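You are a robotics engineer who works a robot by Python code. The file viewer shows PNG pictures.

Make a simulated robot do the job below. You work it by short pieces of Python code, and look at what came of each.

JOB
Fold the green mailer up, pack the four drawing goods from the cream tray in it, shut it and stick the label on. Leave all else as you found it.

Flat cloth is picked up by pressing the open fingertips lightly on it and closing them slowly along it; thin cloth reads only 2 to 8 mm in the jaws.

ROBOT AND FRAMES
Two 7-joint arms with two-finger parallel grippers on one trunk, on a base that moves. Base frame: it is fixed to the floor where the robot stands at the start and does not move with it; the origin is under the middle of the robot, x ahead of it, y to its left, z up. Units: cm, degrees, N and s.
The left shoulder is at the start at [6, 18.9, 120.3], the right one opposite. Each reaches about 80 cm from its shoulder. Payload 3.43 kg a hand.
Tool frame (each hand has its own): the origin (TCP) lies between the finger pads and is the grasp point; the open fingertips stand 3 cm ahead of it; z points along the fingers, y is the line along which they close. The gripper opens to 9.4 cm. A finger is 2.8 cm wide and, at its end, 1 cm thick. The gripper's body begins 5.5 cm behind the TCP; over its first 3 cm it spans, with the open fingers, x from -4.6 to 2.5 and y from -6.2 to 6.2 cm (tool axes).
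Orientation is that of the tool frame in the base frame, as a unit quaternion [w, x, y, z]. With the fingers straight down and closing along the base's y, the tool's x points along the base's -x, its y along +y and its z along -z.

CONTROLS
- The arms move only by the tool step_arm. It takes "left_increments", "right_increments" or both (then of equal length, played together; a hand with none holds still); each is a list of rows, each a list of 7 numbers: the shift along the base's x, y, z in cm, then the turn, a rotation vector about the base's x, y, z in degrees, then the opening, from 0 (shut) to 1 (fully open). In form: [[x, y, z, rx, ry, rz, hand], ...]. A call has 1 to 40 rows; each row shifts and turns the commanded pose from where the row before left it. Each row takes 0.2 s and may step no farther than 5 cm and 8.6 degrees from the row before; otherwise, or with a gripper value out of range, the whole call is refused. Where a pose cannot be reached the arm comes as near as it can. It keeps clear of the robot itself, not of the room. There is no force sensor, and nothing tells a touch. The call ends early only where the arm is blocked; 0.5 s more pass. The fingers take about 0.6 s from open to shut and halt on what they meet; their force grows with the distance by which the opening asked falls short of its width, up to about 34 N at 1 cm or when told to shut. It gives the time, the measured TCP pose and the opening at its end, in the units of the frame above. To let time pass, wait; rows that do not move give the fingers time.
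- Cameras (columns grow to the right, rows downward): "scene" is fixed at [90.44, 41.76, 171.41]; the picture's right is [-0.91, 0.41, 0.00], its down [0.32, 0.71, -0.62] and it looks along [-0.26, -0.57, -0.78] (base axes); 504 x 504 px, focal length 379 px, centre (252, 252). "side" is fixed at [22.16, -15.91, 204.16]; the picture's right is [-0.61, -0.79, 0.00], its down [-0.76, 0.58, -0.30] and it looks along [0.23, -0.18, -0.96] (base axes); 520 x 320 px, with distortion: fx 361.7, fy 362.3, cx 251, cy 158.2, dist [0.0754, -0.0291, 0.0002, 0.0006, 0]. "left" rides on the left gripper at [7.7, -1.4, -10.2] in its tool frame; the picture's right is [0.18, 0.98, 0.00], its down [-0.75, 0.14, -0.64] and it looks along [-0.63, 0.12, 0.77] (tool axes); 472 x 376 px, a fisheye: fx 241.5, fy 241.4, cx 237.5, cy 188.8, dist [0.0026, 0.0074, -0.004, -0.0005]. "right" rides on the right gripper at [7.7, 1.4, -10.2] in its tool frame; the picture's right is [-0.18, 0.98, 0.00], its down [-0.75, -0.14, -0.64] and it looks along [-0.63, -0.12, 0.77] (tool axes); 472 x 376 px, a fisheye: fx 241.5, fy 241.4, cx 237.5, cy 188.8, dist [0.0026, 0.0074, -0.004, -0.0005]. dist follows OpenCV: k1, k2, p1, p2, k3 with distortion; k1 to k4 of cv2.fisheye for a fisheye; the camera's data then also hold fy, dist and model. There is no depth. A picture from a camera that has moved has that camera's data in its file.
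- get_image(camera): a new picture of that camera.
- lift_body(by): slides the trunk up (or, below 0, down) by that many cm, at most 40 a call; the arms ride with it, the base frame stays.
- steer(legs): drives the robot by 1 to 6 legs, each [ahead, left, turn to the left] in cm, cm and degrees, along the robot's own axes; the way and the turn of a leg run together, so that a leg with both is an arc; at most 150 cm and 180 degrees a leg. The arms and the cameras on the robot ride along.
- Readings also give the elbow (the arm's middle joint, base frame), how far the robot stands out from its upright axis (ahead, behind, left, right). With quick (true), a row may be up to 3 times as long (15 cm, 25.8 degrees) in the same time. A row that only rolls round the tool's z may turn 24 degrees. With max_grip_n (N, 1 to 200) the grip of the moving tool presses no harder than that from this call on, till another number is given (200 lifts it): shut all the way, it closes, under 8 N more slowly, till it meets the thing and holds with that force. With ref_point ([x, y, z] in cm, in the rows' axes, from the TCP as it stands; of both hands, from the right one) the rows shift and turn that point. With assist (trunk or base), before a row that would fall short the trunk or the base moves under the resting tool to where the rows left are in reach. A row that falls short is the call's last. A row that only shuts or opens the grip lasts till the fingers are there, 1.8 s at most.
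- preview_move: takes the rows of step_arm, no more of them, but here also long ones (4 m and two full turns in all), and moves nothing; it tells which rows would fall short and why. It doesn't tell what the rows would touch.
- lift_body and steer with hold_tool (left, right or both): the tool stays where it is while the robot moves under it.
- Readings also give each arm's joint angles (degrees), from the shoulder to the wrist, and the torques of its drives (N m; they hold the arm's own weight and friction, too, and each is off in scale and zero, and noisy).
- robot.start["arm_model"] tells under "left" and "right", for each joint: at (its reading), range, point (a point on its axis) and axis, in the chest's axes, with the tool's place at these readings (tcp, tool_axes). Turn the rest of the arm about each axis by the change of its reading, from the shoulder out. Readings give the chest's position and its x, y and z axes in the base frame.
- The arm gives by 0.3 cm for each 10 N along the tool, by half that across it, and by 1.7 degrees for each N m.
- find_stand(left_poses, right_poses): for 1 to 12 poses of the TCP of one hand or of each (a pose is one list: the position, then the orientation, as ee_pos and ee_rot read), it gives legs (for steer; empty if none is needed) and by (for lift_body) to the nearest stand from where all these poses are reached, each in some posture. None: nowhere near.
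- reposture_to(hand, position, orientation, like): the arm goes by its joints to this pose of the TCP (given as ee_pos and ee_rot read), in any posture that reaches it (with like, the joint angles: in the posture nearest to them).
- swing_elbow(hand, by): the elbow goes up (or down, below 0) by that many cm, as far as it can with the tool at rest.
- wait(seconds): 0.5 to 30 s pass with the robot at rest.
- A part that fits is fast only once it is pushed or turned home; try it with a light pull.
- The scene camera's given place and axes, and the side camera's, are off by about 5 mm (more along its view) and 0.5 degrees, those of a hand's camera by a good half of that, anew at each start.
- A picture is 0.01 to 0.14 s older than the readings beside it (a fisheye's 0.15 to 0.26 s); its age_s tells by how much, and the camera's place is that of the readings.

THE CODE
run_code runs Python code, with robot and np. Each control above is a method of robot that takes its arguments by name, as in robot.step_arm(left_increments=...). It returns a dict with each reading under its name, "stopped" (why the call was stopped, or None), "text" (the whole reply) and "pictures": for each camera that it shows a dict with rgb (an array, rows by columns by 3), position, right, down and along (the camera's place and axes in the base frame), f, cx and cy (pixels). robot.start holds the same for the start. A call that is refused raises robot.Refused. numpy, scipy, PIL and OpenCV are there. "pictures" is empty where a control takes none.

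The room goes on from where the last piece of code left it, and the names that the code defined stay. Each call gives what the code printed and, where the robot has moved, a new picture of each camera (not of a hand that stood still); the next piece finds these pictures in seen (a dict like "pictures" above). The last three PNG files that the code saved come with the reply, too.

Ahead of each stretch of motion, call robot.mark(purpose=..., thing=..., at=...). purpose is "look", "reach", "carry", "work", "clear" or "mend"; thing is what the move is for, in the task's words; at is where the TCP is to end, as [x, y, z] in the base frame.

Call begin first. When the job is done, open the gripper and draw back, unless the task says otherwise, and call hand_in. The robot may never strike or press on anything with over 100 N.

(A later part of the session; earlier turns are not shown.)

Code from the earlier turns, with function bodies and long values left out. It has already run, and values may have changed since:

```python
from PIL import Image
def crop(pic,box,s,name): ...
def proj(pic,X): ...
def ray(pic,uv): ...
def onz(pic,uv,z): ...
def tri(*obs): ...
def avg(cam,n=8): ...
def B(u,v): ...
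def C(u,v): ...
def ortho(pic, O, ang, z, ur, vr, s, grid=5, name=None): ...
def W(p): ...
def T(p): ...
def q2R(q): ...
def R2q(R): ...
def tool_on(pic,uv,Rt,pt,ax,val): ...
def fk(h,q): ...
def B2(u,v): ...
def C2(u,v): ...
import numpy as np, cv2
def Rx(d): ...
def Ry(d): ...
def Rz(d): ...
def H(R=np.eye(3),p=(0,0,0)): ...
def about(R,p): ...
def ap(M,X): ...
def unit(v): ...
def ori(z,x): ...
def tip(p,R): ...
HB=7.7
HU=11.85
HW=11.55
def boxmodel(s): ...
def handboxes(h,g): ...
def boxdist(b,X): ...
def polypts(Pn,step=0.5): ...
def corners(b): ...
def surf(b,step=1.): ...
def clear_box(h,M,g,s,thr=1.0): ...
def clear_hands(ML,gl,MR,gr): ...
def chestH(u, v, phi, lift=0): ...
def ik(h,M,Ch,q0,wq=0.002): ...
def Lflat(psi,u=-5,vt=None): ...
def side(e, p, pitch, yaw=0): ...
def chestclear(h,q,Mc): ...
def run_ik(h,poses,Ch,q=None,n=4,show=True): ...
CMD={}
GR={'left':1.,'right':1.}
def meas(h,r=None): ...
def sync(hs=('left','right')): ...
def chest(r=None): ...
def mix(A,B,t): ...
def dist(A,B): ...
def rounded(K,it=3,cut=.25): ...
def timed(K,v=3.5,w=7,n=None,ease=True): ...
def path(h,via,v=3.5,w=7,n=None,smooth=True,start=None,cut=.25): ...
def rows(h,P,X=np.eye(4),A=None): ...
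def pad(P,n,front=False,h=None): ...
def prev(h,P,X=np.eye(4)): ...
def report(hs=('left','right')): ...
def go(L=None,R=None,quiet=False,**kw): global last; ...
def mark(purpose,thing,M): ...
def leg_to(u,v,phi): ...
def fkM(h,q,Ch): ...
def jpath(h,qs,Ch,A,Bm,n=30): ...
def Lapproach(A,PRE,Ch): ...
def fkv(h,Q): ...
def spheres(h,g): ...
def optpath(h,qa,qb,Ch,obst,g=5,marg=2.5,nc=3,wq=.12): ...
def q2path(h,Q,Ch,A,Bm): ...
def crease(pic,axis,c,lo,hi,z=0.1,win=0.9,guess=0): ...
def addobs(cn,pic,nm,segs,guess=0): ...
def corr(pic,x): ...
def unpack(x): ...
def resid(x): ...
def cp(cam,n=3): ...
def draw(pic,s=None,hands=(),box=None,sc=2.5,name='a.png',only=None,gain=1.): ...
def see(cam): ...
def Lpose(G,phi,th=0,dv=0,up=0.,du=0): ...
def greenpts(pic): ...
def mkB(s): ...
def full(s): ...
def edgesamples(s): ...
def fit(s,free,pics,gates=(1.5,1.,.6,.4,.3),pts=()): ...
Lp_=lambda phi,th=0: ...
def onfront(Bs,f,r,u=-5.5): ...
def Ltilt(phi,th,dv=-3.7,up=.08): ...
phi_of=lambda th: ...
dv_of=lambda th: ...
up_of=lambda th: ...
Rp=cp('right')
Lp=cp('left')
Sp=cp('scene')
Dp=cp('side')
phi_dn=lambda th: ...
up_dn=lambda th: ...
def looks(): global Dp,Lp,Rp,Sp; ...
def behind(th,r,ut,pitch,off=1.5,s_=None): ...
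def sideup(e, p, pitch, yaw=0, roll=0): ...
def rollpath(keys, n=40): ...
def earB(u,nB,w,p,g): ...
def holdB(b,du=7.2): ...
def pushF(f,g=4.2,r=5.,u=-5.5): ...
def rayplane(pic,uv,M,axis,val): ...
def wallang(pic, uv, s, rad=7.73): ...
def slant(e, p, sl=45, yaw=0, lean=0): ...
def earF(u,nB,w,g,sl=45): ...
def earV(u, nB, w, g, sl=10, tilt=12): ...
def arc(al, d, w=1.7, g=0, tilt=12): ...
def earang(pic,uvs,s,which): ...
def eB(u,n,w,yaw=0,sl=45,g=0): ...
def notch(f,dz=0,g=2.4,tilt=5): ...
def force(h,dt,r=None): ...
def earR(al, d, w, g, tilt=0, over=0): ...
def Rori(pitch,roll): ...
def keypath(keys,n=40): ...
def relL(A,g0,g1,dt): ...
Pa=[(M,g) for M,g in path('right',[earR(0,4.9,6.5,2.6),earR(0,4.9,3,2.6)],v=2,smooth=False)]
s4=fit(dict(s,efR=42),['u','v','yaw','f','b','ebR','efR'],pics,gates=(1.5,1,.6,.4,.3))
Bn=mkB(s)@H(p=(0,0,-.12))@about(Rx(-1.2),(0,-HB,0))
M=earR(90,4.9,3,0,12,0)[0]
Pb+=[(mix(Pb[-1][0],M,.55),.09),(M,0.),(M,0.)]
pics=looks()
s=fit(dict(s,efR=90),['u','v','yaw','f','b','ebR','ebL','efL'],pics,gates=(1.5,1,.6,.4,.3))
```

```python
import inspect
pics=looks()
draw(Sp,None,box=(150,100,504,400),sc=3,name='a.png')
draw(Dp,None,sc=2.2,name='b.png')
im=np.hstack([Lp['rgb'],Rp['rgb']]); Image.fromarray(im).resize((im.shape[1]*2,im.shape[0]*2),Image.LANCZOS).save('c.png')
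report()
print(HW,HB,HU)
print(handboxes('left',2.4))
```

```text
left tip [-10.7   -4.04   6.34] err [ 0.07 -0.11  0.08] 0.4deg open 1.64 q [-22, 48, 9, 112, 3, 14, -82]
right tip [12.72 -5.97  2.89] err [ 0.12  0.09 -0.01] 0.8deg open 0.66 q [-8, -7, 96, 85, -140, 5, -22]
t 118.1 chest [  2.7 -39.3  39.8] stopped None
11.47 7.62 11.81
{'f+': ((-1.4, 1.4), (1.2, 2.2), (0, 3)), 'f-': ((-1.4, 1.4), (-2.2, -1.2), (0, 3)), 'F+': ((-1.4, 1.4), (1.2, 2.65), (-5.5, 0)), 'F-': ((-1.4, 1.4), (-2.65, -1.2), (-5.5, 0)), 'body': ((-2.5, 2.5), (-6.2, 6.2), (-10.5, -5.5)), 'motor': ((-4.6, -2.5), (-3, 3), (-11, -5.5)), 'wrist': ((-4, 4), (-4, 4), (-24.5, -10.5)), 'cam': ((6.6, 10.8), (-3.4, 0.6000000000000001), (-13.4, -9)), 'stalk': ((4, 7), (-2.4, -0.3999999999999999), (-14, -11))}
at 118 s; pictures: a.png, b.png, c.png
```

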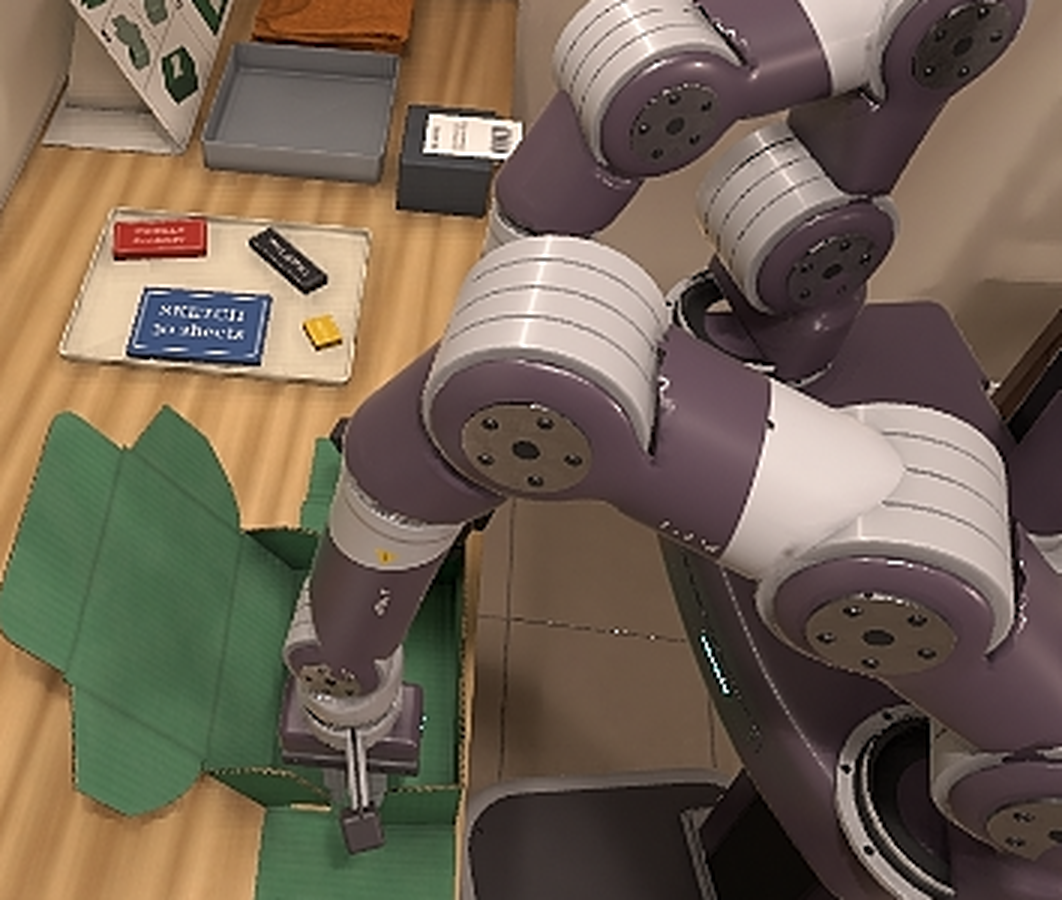

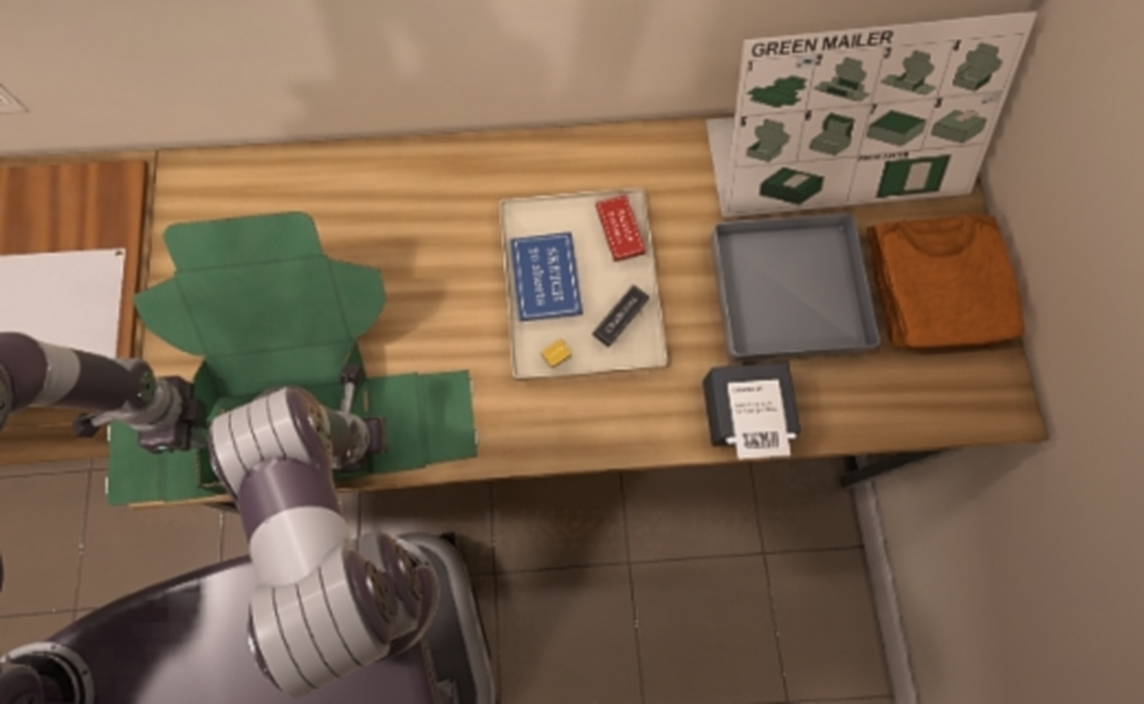

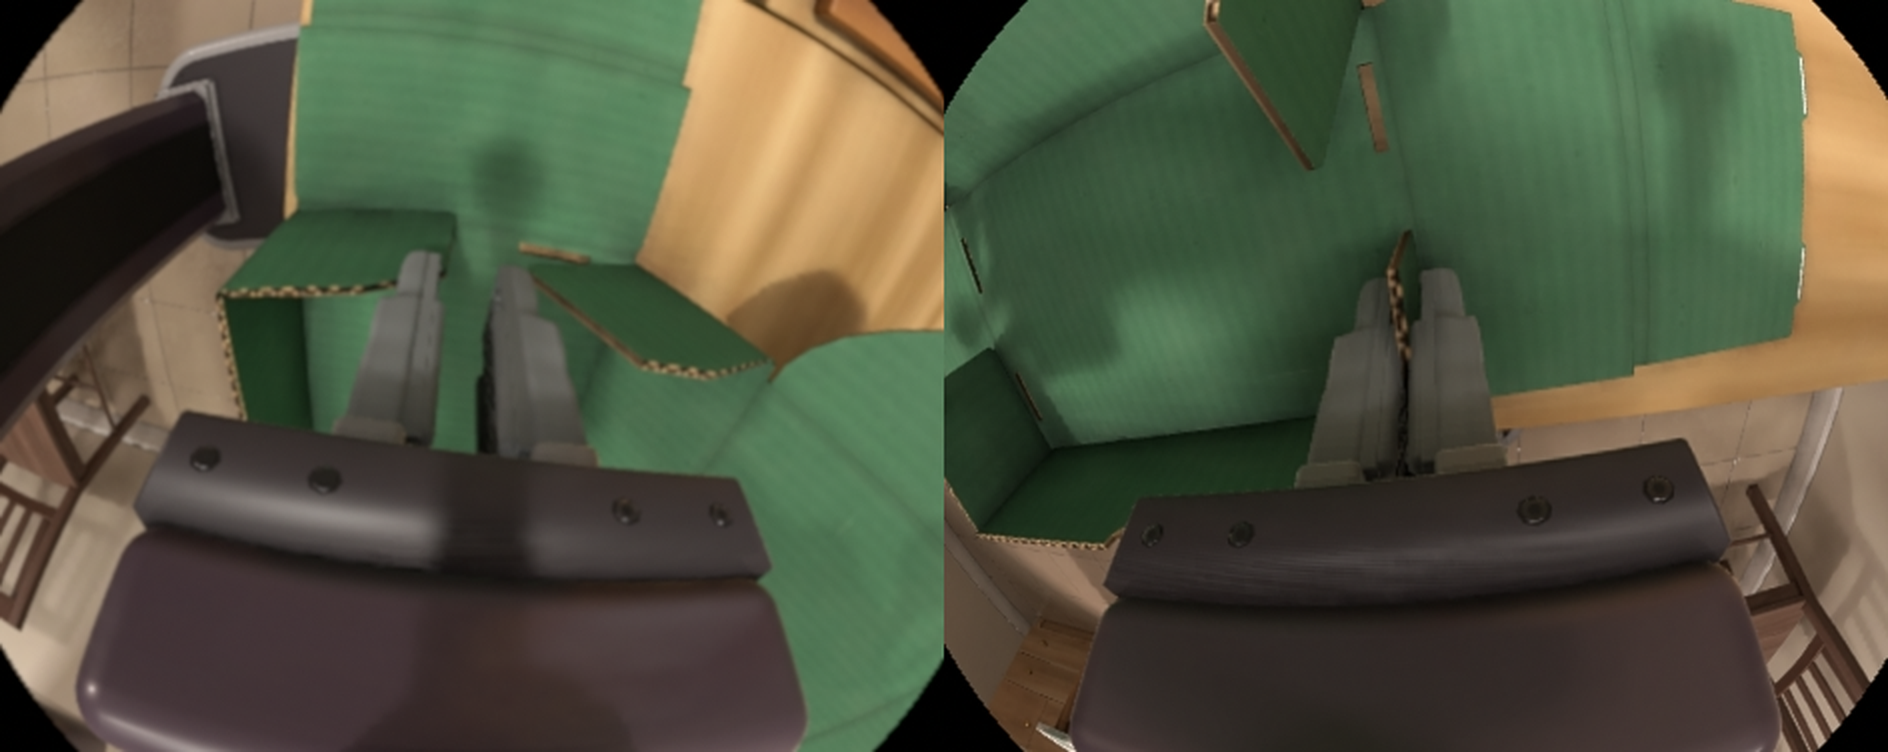

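```python
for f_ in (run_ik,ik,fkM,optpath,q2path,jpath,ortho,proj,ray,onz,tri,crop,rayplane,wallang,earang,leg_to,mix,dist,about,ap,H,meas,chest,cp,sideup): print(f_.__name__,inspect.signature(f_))
s=fit(s,['u','v','yaw','f','b','efL','ebL','ebR'],pics)
bm=boxmodel(full(dict(u=0,v=0,f=0,b=0)))
for n,(a,P) in bm.items(): print(n,np.round(P[:,:2],2).tolist())
print(CMD['left'].round(2),GR)
```

```text
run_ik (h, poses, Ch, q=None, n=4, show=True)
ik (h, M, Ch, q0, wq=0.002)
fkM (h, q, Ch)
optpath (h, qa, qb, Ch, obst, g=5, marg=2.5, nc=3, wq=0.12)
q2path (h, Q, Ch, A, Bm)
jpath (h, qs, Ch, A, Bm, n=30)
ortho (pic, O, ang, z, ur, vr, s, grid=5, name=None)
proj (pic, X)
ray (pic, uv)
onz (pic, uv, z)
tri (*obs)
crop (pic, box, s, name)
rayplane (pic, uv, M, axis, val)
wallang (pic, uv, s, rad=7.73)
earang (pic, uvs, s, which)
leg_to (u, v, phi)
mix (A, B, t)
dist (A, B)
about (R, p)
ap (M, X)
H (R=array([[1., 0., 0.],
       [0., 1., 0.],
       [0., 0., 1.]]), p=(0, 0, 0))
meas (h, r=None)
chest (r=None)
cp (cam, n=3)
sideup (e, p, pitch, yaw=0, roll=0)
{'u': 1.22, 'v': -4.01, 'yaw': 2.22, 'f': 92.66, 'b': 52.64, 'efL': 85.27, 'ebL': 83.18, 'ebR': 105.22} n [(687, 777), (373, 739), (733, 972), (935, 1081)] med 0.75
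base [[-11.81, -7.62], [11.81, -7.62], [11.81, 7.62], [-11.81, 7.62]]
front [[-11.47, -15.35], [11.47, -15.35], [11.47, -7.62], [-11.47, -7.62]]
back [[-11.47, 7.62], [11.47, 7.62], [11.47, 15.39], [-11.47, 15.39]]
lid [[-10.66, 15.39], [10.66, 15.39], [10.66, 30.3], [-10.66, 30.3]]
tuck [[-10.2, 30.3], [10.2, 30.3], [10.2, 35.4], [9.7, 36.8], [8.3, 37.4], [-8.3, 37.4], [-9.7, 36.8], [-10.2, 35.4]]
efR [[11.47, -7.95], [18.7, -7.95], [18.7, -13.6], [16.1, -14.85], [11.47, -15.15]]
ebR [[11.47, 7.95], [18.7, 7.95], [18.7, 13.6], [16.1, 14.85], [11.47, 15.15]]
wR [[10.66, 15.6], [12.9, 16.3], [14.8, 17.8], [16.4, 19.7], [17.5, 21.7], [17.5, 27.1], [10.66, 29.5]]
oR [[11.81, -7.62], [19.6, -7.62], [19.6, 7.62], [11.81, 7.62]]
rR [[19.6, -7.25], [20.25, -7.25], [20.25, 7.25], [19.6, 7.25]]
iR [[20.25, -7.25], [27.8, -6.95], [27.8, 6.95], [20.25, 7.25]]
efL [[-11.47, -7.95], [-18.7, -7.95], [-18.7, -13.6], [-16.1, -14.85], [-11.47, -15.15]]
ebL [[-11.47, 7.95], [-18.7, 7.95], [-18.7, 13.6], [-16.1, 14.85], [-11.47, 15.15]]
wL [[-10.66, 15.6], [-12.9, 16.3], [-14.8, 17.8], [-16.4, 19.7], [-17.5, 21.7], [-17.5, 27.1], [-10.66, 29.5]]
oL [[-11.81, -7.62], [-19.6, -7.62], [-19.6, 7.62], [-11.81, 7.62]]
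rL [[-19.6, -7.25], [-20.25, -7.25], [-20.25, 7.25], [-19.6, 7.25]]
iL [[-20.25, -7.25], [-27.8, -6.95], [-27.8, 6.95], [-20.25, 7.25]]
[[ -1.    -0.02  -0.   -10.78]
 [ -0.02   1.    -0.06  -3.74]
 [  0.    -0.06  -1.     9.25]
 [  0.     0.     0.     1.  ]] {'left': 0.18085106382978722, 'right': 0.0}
at 118 s; pictures: none, as the robot has not moved
```

```python
Bn=mkB(s)@H(p=(0,0,-.12))
def eartop(d): return np.interp(d,[0,4.6,7.2],[7.53,7.23,5.98])
def crank(b,d,g=5.,tilt=2,dz=0,dv=0,u=-11.8):
    a_=np.radians(b); dd=np.linspace(0,7.2,145); V=HB+eartop(dd)*np.cos(a_)-dd*np.sin(a_); Wh=.12+eartop(dd)*np.sin(a_)+dd*np.cos(a_)
    vi=np.interp(d,dd,V); m=(V>=vi-.03)&(V<=vi+.9); h=Wh[m].max()
    R_=Rx(tilt)@ori((0,0,-1),(-1,0,0)); return (Bn@tip(np.array([u,vi+dv,h+dz])-R_[:,1]*g/2,R_),g/9.4)
def tp(M): 
    M=M[0] if isinstance(M,tuple) else M
    return (M[:3,3]+3*M[:3,2]).round(2)
def btp(M):
    M=M[0] if isinstance(M,tuple) else M
    return tp(np.linalg.inv(Bn)@M)
bs=np.linspace(52.6,88.5,13); ds=np.linspace(4.0,5.28,13)
arc=[crank(b,d,u=-12.05+.4*k/12) for k,(b,d) in enumerate(zip(bs,ds))]
for b,a in zip(bs,arc): print(round(b,1),btp(a),clear_box('left',a[0],5,full({**s,'b':b}),1.0))
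R2=Rx(2)@ori((0,0,-1),(-1,0,0))
via=[(Bn@tip((-12,.3,8.6),R2),.22),(Bn@tip((-12.05,1.5,10.6),R2),.45),(Bn@tip((-12.05,6.2,10.6),R2),5/9.4),crank(52.6,4.0,dz=.7,dv=.3,u=-12.05)]
P=path('left',via,v=2.5)
print(len(P),type(P[0]))
r_=run_ik('left',[p[0] for p in P]+[a[0] for a in arc],chest())
for p in P: print(btp(p),round(p[1]*9.4,1),clear_box('left',p[0],p[1]*9.4,full(s),.8))
```

```text
52.6 [-12.05   6.36   8.24] [('f+', 'ebL', 0.0), ('f-', 'ebL', 0.7)]
55.6 [-12.02   5.84   8.34] [('f+', 'ebL', 0.0), ('f-', 'ebL', 1.0)]
58.6 [-11.98   5.31   8.41] [('f+', 'ebL', 0.1)]
61.6 [-11.95   4.77   8.48] [('f+', 'ebL', 0.0)]
64.6 [-11.92   4.23   8.48] [('f+', 'ebL', 0.0)]
67.6 [-11.88   3.69   8.46] [('f+', 'ebL', 0.1)]
70.6 [-11.85   3.15   8.38] [('f+', 'ebL', 0.0)]
73.5 [-11.82   2.6    8.27] [('f+', 'ebL', 0.0)]
76.5 [-11.78   2.06   8.14] [('f+', 'ebL', 0.0)]
79.5 [-11.75   1.53   7.98] [('f-', 'efL', 1.0), ('f+', 'ebL', 0.0)]
82.5 [-11.72   1.01   7.8 ] [('f-', 'efL', 0.6), ('f+', 'ebL', 0.0)]
85.5 [-11.68   0.51   7.6 ] [('f-', 'efL', 0.3), ('f+', 'ebL', 0.0)]
88.5 [-11.65   0.02   7.39] [('f-', 'efL', 0.0), ('f+', 'ebL', 0.0)]
6 <class 'tuple'>
Traceback (most recent call last):
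  File "code74", line 20, in <module>
    r_=run_ik('left',[p[0] for p in P]+[a[0] for a in arc],chest())
  File "code8", line 19, in run_ik
    for nm,M in poses:
        ^^^^
ValueError: too many values to unpack (expected 2)
at 118 s; pictures: none, as the robot has not moved
```

```python
def rik(h,Ps,q=None,Ch=None,n=2):
    return run_ik(h,[(str(i),p[0] if isinstance(p,tuple) else p) for i,p in enumerate(Ps)],chest() if Ch is None else Ch,q=q,n=n)
P=path('left',via,v=1.6,cut=.15)
r_=rik('left',list(P)+arc[::2])
for p in P: print(btp(p),round(p[1]*9.4,1),clear_box('left',p[0],p[1]*9.4,full(s),.8))
```

```text
left 0 0.0 15.2 [-22, 41, 21, 107, 1, 13, -80]
   left 1 0.0 14.3 [-22, 37, 22, 110, -2, 9, -76]
   left 2 0.0 14.8 [-22, 35, 21, 111, -2, 11, -76]
   left 3 0.0 16.2 [-22, 36, 19, 109, -1, 14, -77]
   left 4 0.0 17.7 [-21, 37, 18, 106, -1, 17, -77]
   left 5 0.0 19.2 [-21, 39, 17, 103, -1, 19, -78]
   left 6 0.0 19.7 [-20, 42, 16, 100, -1, 20, -78]
   left 7 0.0 19.6 [-20, 43, 17, 99, -1, 19, -78]
   left 8 0.0 19.2 [-20, 44, 17, 99, -1, 18, -78]
   left 9 0.0 18.5 [-21, 42, 18, 101, -1, 16, -78]
   left 10 0.0 17.7 [-21, 41, 19, 104, -1, 15, -77]
   left 11 0.0 16.7 [-22, 40, 20, 106, -2, 13, -76]
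   left 12 0.0 15.7 [-22, 39, 21, 107, -2, 11, -75]
   left 13 0.0 14.7 [-23, 38, 22, 109, -3, 9, -74]
   left 14 0.0 13.7 [-23, 38, 23, 110, -3, 7, -73]
[-11.99   0.48   6.99] 1.8 [('f-', 'efL', 0.5)]
[-12.     0.39   8.49] 2.2 []
[-12.03   1.07   9.86] 3.4 []
[-12.05   2.35  10.55] 4.3 []
[-12.05   3.87  10.6 ] 4.6 []
[-12.05   5.4   10.56] 4.9 []
[-12.05   6.46   9.67] 5.0 []
[-12.05   6.66   8.94] 5.0 [('f+', 'ebL', 0.8)]
at 118 s; pictures: none, as the robot has not moved
```

```python
R2=ori((0,0,-1),(-1,0,0))
arc=[crank(b,d,u=-12.05+.4*k/12,tilt=0) for k,(b,d) in enumerate(zip(bs,ds))]
via=[(Bn@tip((-12,.3,8.6),R2),.22),(Bn@tip((-12.05,1.5,10.6),R2),.45),(Bn@tip((-12.05,6.2,10.6),R2),5/9.4),crank(52.6,4.0,dz=.6,dv=.2,u=-12.05,tilt=0)]
P=path('left',via,v=1.6,cut=.15)
mark('reach','back wall of the mailer (by its left ear)',P[-1][0])
go(L=P)
pics=looks()
s=fit(s,['u','v','yaw','f','b','efL','ebL','ebR'],pics)
draw(Lp,full(s),hands=[('left',meas('left'),5.)],sc=2.5,name='a.png')
```

```text
left tip [-10.92   1.88   9.03] err [ 0.14 -0.18  0.11] 0.4deg open 4.93 q [-20, 49, 6, 105, 1, 21, -80]
t 120.3 chest [  2.6 -39.2  39.9] stopped None
{'u': 0.93, 'v': -4.51, 'yaw': 4.66, 'f': 91.3, 'b': 51.96, 'efL': 84.86, 'ebL': 83.61, 'ebR': 105.39} n [(516, 621), (406, 749), (686, 910), (1002, 1134)] med 0.84
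at 120 s; pictures: scene, left, side, a.png
```

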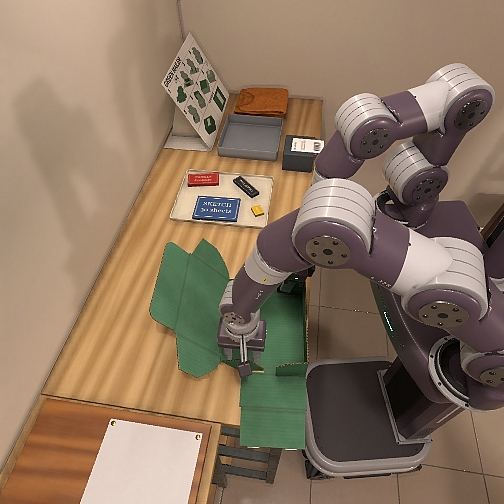

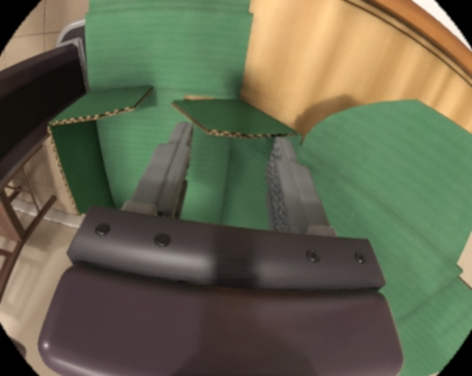

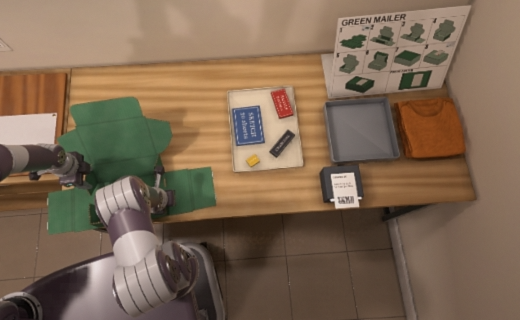

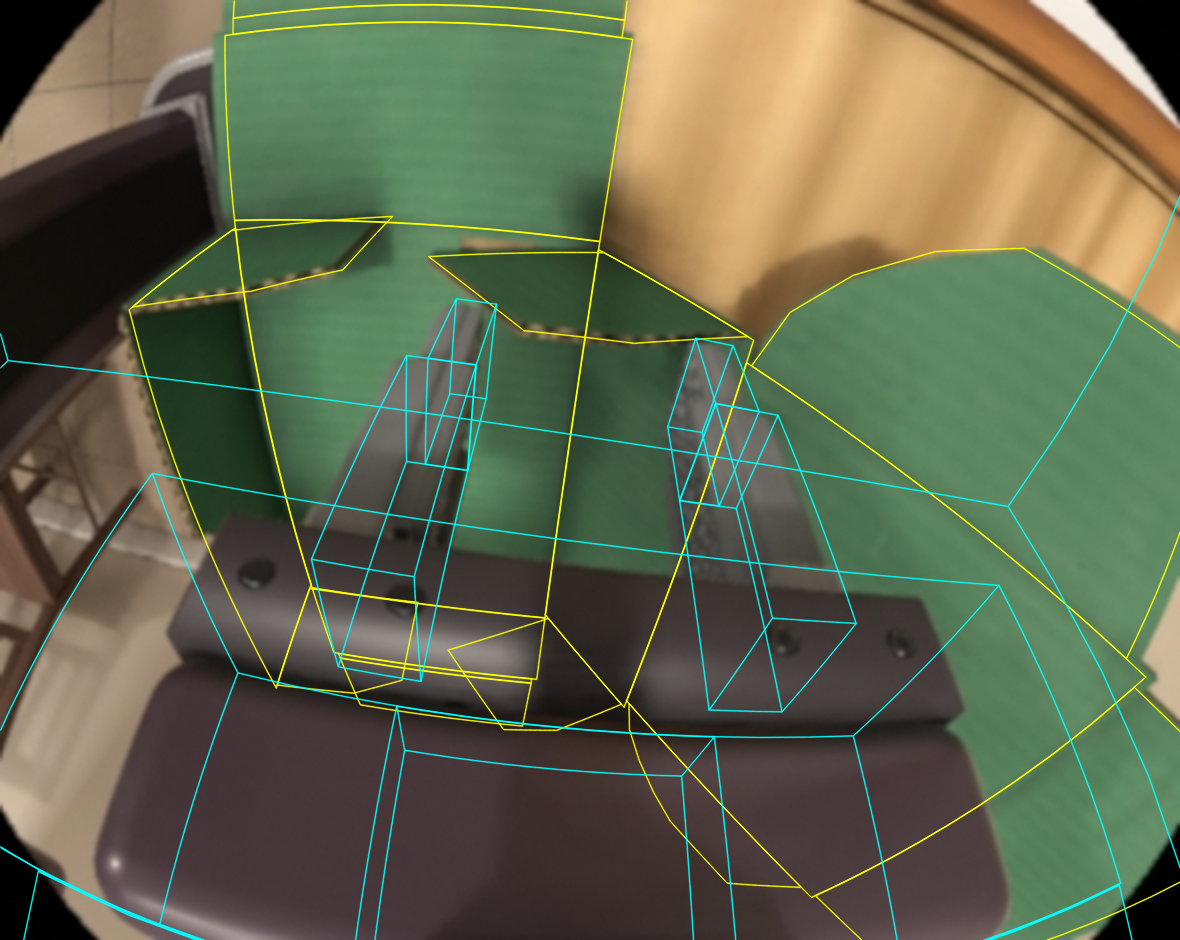

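```python
Bn=mkB(s)@H(p=(0,0,-.12))
print(btp(meas('left')))
bs=np.linspace(52.,88.5,13); ds=np.linspace(3.9,5.28,13)
arc=[crank(b,d,u=-12.0+.35*k/12,tilt=0,dz=-.05,dv=.1) for k,(b,d) in enumerate(zip(bs,ds))]
P=path('left',arc[:8],v=.55,cut=.1)
print(len(P),[btp(p).tolist() for p in P])
mark('work','back wall of the mailer',arc[-1][0])
go(L=P)
pics=looks()
s=fit({**s,'b':72},['u','v','yaw','f','b','efL','ebL','ebR'],pics)
draw(Lp,full(s),sc=2.5,name='a.png')
```

```text
[-11.29   7.34   9.03]
11 [[-11.54, 7.36, 8.78], [-11.77, 6.99, 8.49], [-11.98, 6.6, 8.24], [-11.97, 6.1, 8.34], [-11.94, 5.59, 8.42], [-11.92, 5.08, 8.47], [-11.89, 4.57, 8.48], [-11.86, 4.05, 8.49], [-11.84, 3.54, 8.45], [-11.81, 3.03, 8.37], [-11.8, 2.78, 8.32]]
left tip [-11.15  -2.72   8.44] err [-0.1  -0.01  0.12] 0.3deg open 4.94 q [-21, 44, 10, 114, 1, 12, -77]
t 122.9 chest [  2.6 -39.2  39.9] stopped None
{'u': 0.82, 'v': -4.74, 'yaw': 5.68, 'f': 92.02, 'b': 73.3, 'efL': 84.01, 'ebL': 83.82, 'ebR': 106.15} n [(492, 627), (364, 717), (766, 956), (778, 891)] med 0.75
at 123 s; pictures: scene, left, side, a.png
```

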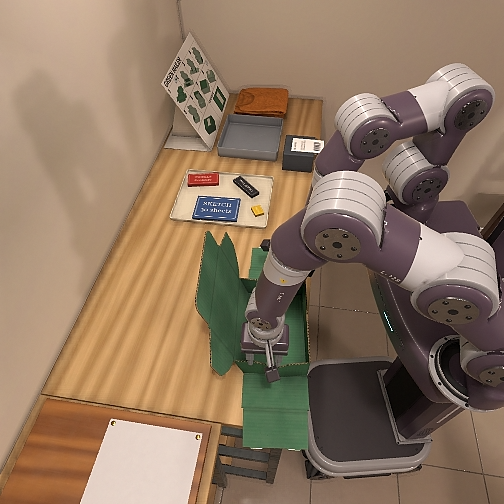

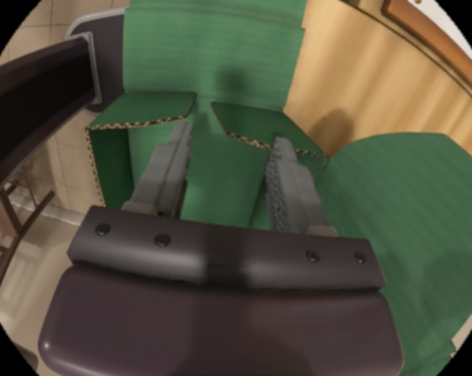

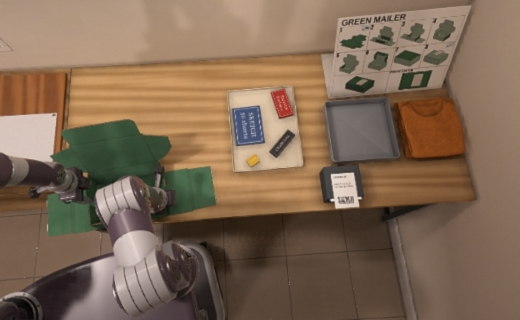

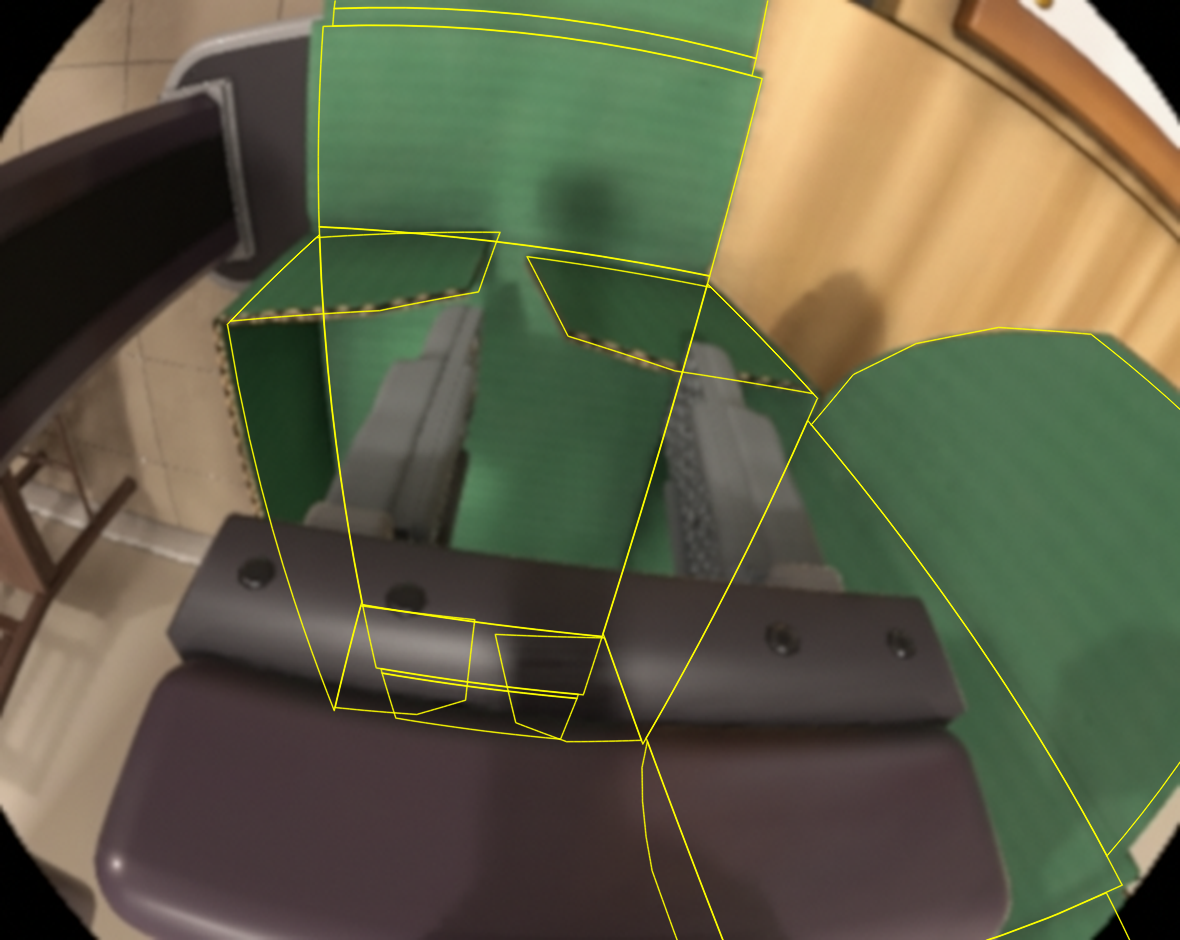

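```python
Bn=mkB(s)@H(p=(0,0,-.12))
print(btp(meas('left')),btp(CMD['left']),btp(crank(73.3,4.5,tilt=0)))
bs=np.linspace(76,89,6); ds=np.linspace(4.55,5.15,6)
arc=[crank(b,d,u=-11.8,tilt=0,dz=-.08,dv=.1) for k,(b,d) in enumerate(zip(bs,ds))]
P=path('left',arc,v=.45,cut=.1)
print(len(P),[btp(p).tolist() for p in P])
go(L=P)
pics=looks()
s=fit({**s,'b':86},['u','v','yaw','f','b','efL','ebL','ebR'],pics)
draw(Lp,full(s),sc=2.5,name='a.png'); draw(Rp,full(s),sc=2.5,name='b.png')
```

```text
[-11.71   3.2    8.44] [-11.62   3.21   8.32] [-11.8    2.89   8.34]
9 [[-11.67, 3.02, 8.27], [-11.77, 2.65, 8.18], [-11.8, 2.26, 8.09], [-11.8, 1.88, 7.98], [-11.8, 1.5, 7.86], [-11.8, 1.12, 7.73], [-11.8, 0.75, 7.59], [-11.8, 0.38, 7.44], [-11.8, 0.19, 7.36]]
left tip [-10.85  -5.97   7.43] err [ 0.07 -0.24  0.07] 0.5deg open 4.94 q [-23, 43, 13, 118, 2, 6, -76]
t 125.0 chest [  2.6 -39.2  39.9] stopped None
{'u': 0.76, 'v': -4.94, 'yaw': 6.51, 'f': 92.27, 'b': 83.59, 'efL': 85.3, 'ebL': 83.53, 'ebR': 103.66} n [(367, 481), (275, 676), (815, 1005), (680, 771)] med 0.89
at 125 s; pictures: scene, left, side, a.png, b.png
```

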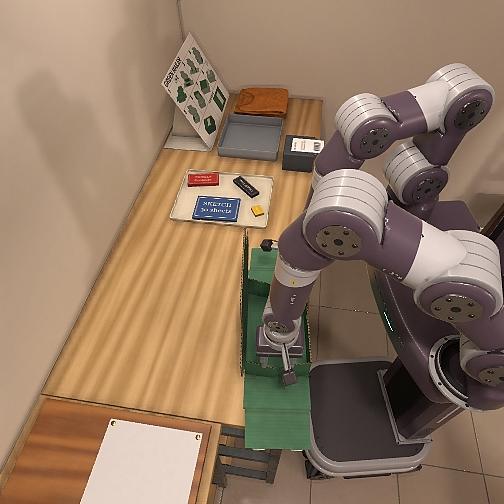

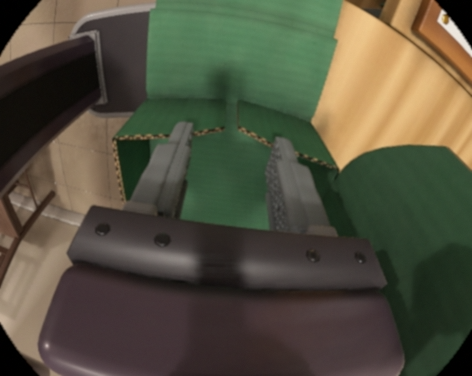

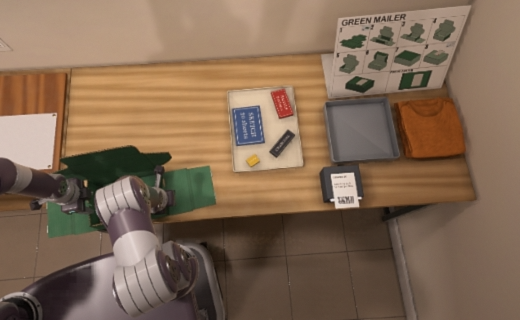

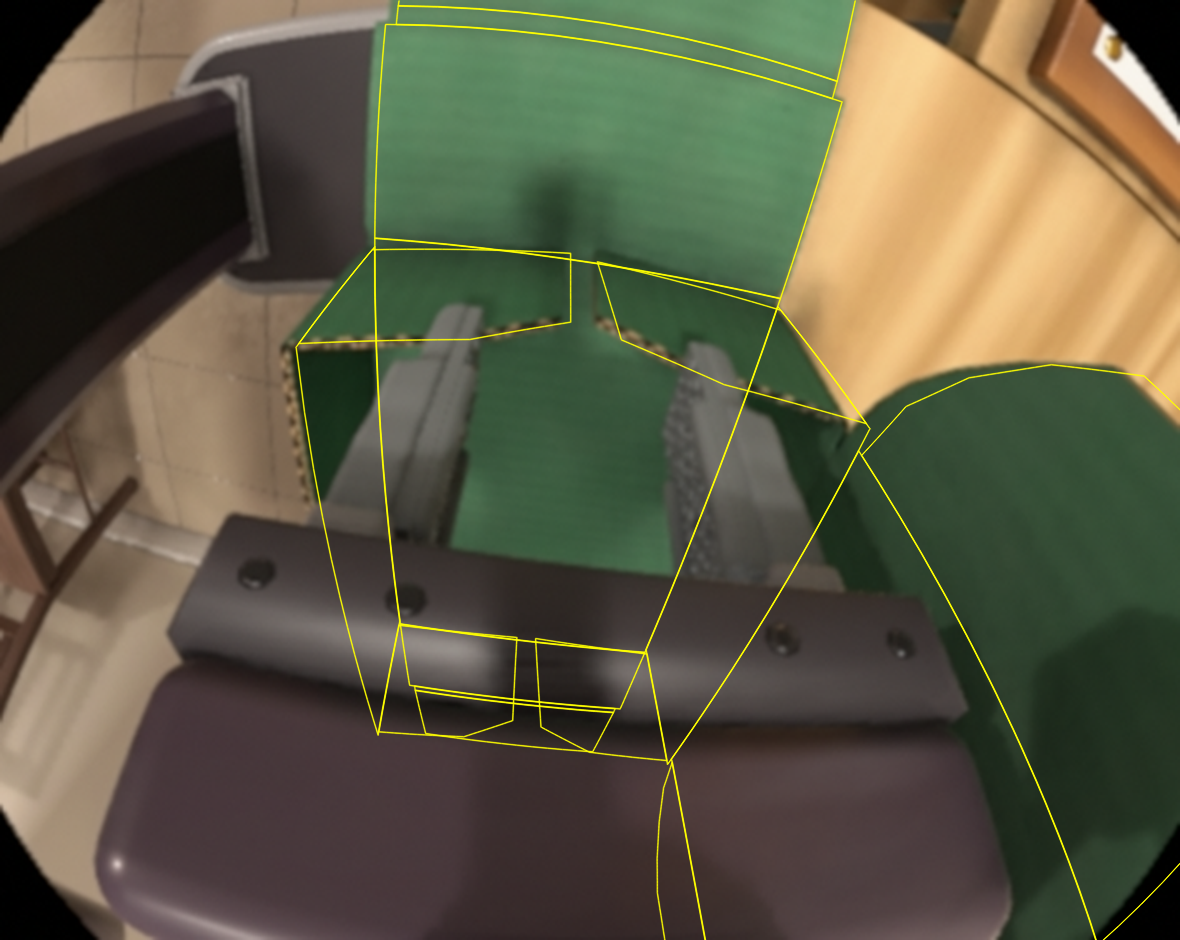

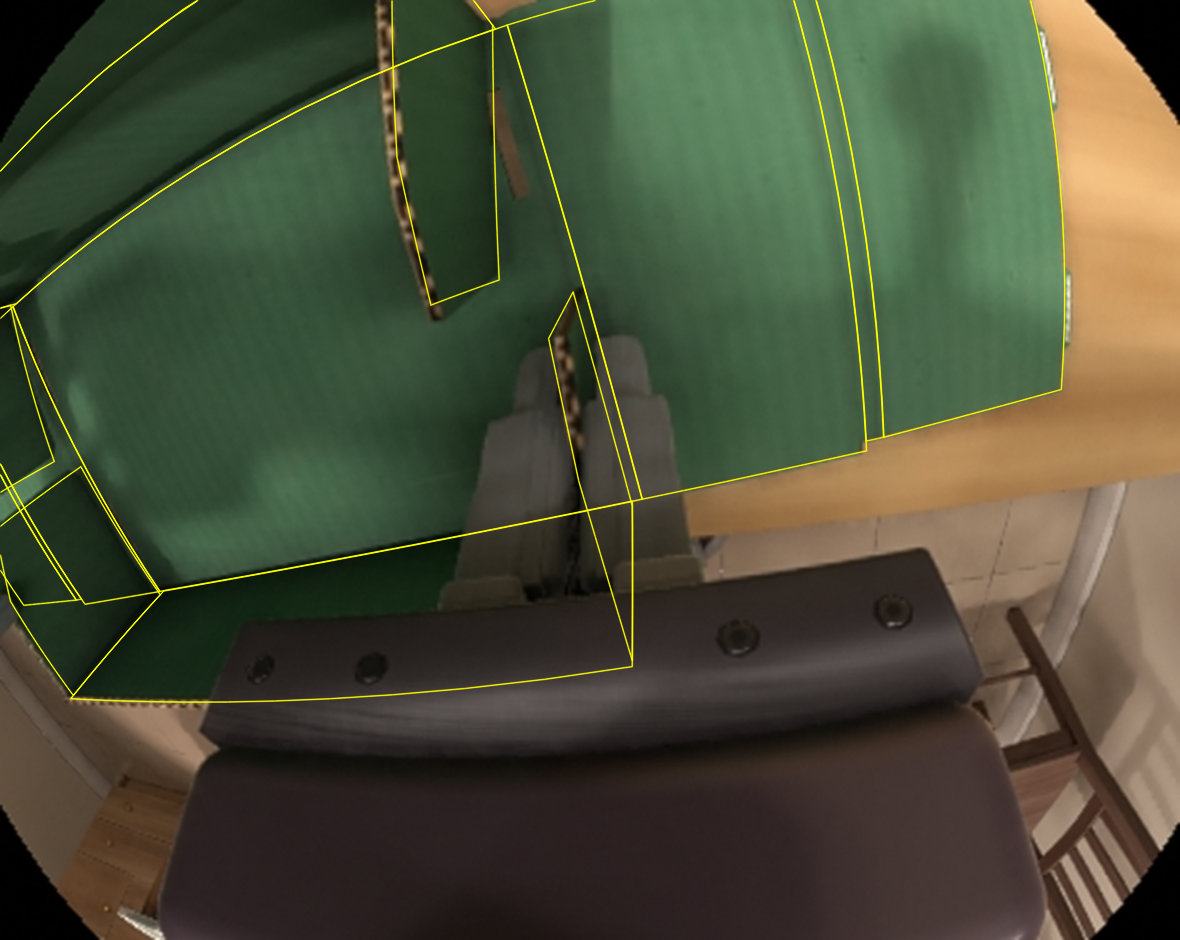

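```python
s=fit({**s,'b':88,'l':-3,'efR':86},['u','v','yaw','f','b','l','efL','ebL','ebR','efR'],pics,gates=(.8,.5,.4,.3,.25))
Bn=mkB(s)@H(p=(0,0,-.12))
draw(Lp,full(s),sc=2.5,name='a.png'); draw(Rp,full(s),sc=2.5,name='b.png')
Mr=np.linalg.inv(Bn)@meas('right'); print(Mr.round(2),btp(meas('right')),btp(meas('left')))
tg=earR(90,8.4,2.6,3.6,25); print((np.linalg.inv(Bn)@tg[0]).round(2),btp(tg))
for tl in (18,22,25,28):
    tg=earR(90,8.4,2.6,.6,tl); print(tl,clear_box('right',tg[0],.6,full({**s,'ebR':90,'efR':90,'b':89,'l':0}),2.5))
r_=rik('right',[mix(meas('right'),earR(90,8.4,2.6,.6,25)[0],t) for t in np.linspace(0,1,6)])
```

```text
{'u': 0.8, 'v': -4.91, 'yaw': 6.52, 'f': 92.24, 'b': 85.93, 'l': 0.78, 'efL': 84.81, 'ebL': 82.98, 'ebR': 105.55, 'efR': 87.41} n [(316, 481), (198, 676), (818, 1005), (692, 771)] med 0.83
[[ 8.000e-02  1.000e+00  1.000e-02  1.167e+01]
 [ 9.800e-01 -8.000e-02  1.900e-01 -2.970e+00]
 [ 1.900e-01 -0.000e+00 -9.800e-01  5.830e+00]
 [ 0.000e+00  0.000e+00  0.000e+00  1.000e+00]] [11.71 -2.39  2.89] [-11.7    0.27   7.43]
[[ 0.    1.    0.   11.47]
 [ 0.91 -0.    0.42 -0.49]
 [ 0.42  0.   -0.91  5.32]
 [ 0.    0.    0.    1.  ]] [11.47  0.78  2.6 ]
18 [('f+', 'base', 2.1), ('f-', 'base', 2.1), ('motor', 'front', 1.8), ('cam', 'lid', 0.6), ('cam', 'tuck', 2.5), ('f+', 'efR', 0.3), ('f-', 'efR', 0.3), ('F+', 'efR', 0.3), ('F-', 'efR', 0.3), ('motor', 'efR', 1.7), ('f+', 'ebR', 0.3), ('f-', 'ebR', 0.3), ('F+', 'ebR', 0.3), ('F-', 'ebR', 0.3), ('cam', 'wR', 0.6), ('f+', 'oR', 2.0), ('f-', 'oR', 2.1), ('f+', 'table', 2.2), ('f-', 'table', 2.2)]
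22 [('f+', 'base', 2.0), ('f-', 'base', 2.0), ('motor', 'front', 1.1), ('cam', 'lid', 1.6), ('f+', 'efR', 0.3), ('f-', 'efR', 0.3), ('F+', 'efR', 0.3), ('F-', 'efR', 0.3), ('body', 'efR', 2.2), ('motor', 'efR', 1.2), ('f+', 'ebR', 0.3), ('f-', 'ebR', 0.3), ('F+', 'ebR', 0.3), ('F-', 'ebR', 0.3), ('cam', 'wR', 1.6), ('f+', 'oR', 2.0), ('f-', 'oR', 2.1), ('f+', 'table', 2.1), ('f-', 'table', 2.1)]
25 [('f+', 'base', 1.9), ('f-', 'base', 1.9), ('motor', 'front', 0.6), ('cam', 'lid', 2.4), ('f+', 'efR', 0.3), ('f-', 'efR', 0.3), ('F+', 'efR', 0.3), ('F-', 'efR', 0.3), ('body', 'efR', 1.8), ('motor', 'efR', 0.7), ('f+', 'ebR', 0.3), ('f-', 'ebR', 0.3), ('F+', 'ebR', 0.3), ('F-', 'ebR', 0.3), ('cam', 'wR', 2.4), ('f+', 'oR', 1.9), ('f-', 'oR', 2.0), ('f+', 'table', 2.0), ('f-', 'table', 2.0)]
28 [('f+', 'base', 1.8), ('f-', 'base', 1.8), ('body', 'front', 2.2), ('motor', 'front', 0.1), ('f+', 'efR', 0.3), ('f-', 'efR', 0.3), ('F+', 'efR', 0.3), ('F-', 'efR', 0.3), ('body', 'efR', 1.5), ('motor', 'efR', 0.3), ('f+', 'ebR', 0.3), ('f-', 'ebR', 0.3), ('F+', 'ebR', 0.3), ('F-', 'ebR', 0.3), ('f+', 'oR', 1.8), ('f-', 'oR', 1.9), ('f+', 'table', 1.9), ('f-', 'table', 1.9)]
   right 0 0.0 3.0 [-9, -5, 94, 86, -146, 6, -15]
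   right 1 0.0 2.5 [-9, -4, 94, 86, -156, 10, -6]
   right 2 0.0 2.1 [-9, -3, 94, 87, -160, 14, -2]
   right 3 0.0 1.7 [-10, -2, 94, 87, -163, 18, -1]
   right 4 0.1 1.3 [-10, -1, 94, 87, -163, 22, -1]
   right 5 0.3 1.0 [-11, 1, 94, 87, -163, 26, -1]
at 125 s; pictures: a.png, b.png
```

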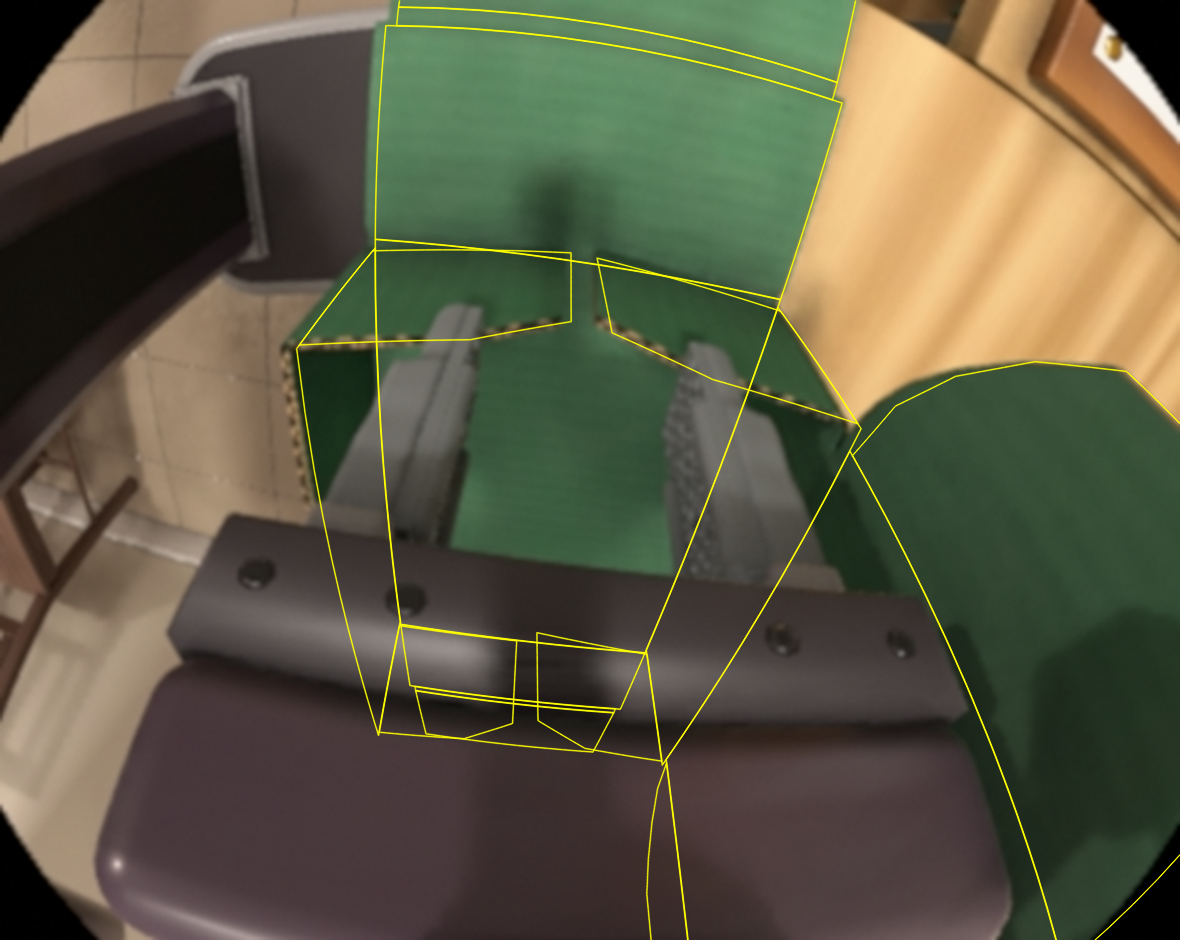

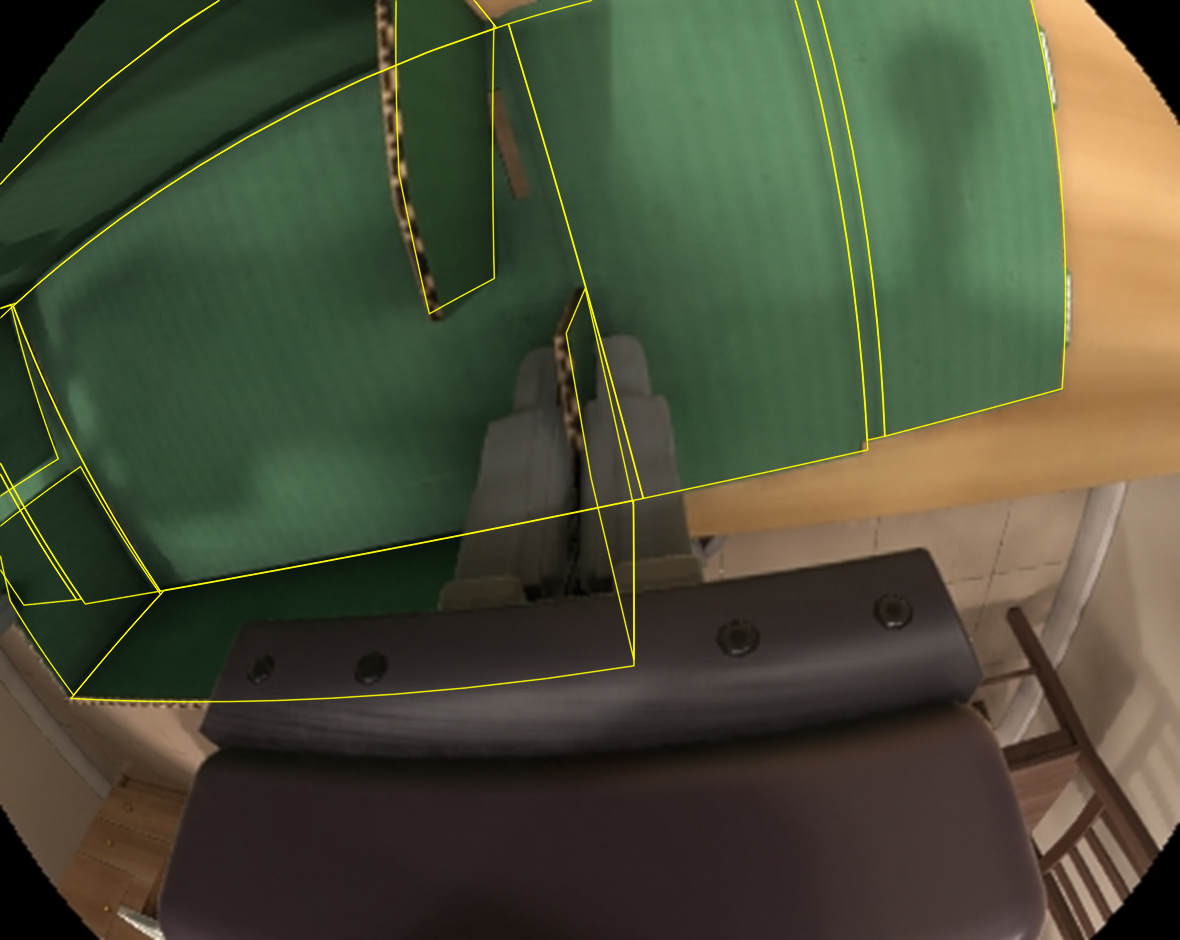

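```python
def dbl(u,v,w,g,tilt,yaw=0): return (Bn@tip((u,v,w),Rz(yaw)@Rx(tilt)@ori((0,0,-1),(0,1,0))),g/9.4)
print((np.linalg.inv(Bn)@dbl(11.47,.9,2.7,1,21)[0]).round(2))
via=[dbl(11.5,-2.39,2.89,2.0,11,-4),dbl(10.6,-2.0,2.85,4.,12,-3),dbl(10.4,.9,2.7,4.,21,0)]
P=[(CMD['right'],1.6/9.4)]+list(path('right',via,v=.9,w=2.5,cut=.1))
for p in P: print(btp(p),round(p[1]*9.4,1),[c for c in clear_box('right',p[0],p[1]*9.4,full(s),.7)])
r=prev('right',P); print(r['text'][:400])
```

```text
[[ 0.    1.    0.   11.47]
 [ 0.93 -0.    0.36 -0.18]
 [ 0.36  0.   -0.93  5.5 ]
 [ 0.    0.    0.    1.  ]]
[11.62 -2.49  2.9 ] 1.6 [('f+', 'efR', 0.6), ('F+', 'efR', 0.6)]
[11.54 -2.43  2.89] 1.3 [('f+', 'efR', 0.4), ('F+', 'efR', 0.4)]
[10.92 -2.13  2.86] 3.3 []
[10.58 -1.51  2.82] 4.0 []
[10.52 -0.82  2.78] 4.0 []
[10.47 -0.13  2.75] 4.0 [('f+', 'efR', 0.7), ('F+', 'efR', 0.7)]
[10.43  0.56  2.71] 4.0 [('f+', 'efR', 0.6), ('F+', 'efR', 0.6)]
[10.4  0.9  2.7] 4.0 [('f+', 'efR', 0.6), ('F+', 'efR', 0.6)]
right 8 every row is in reach
every row is in reach
at 125 s; pictures: scene, side
```

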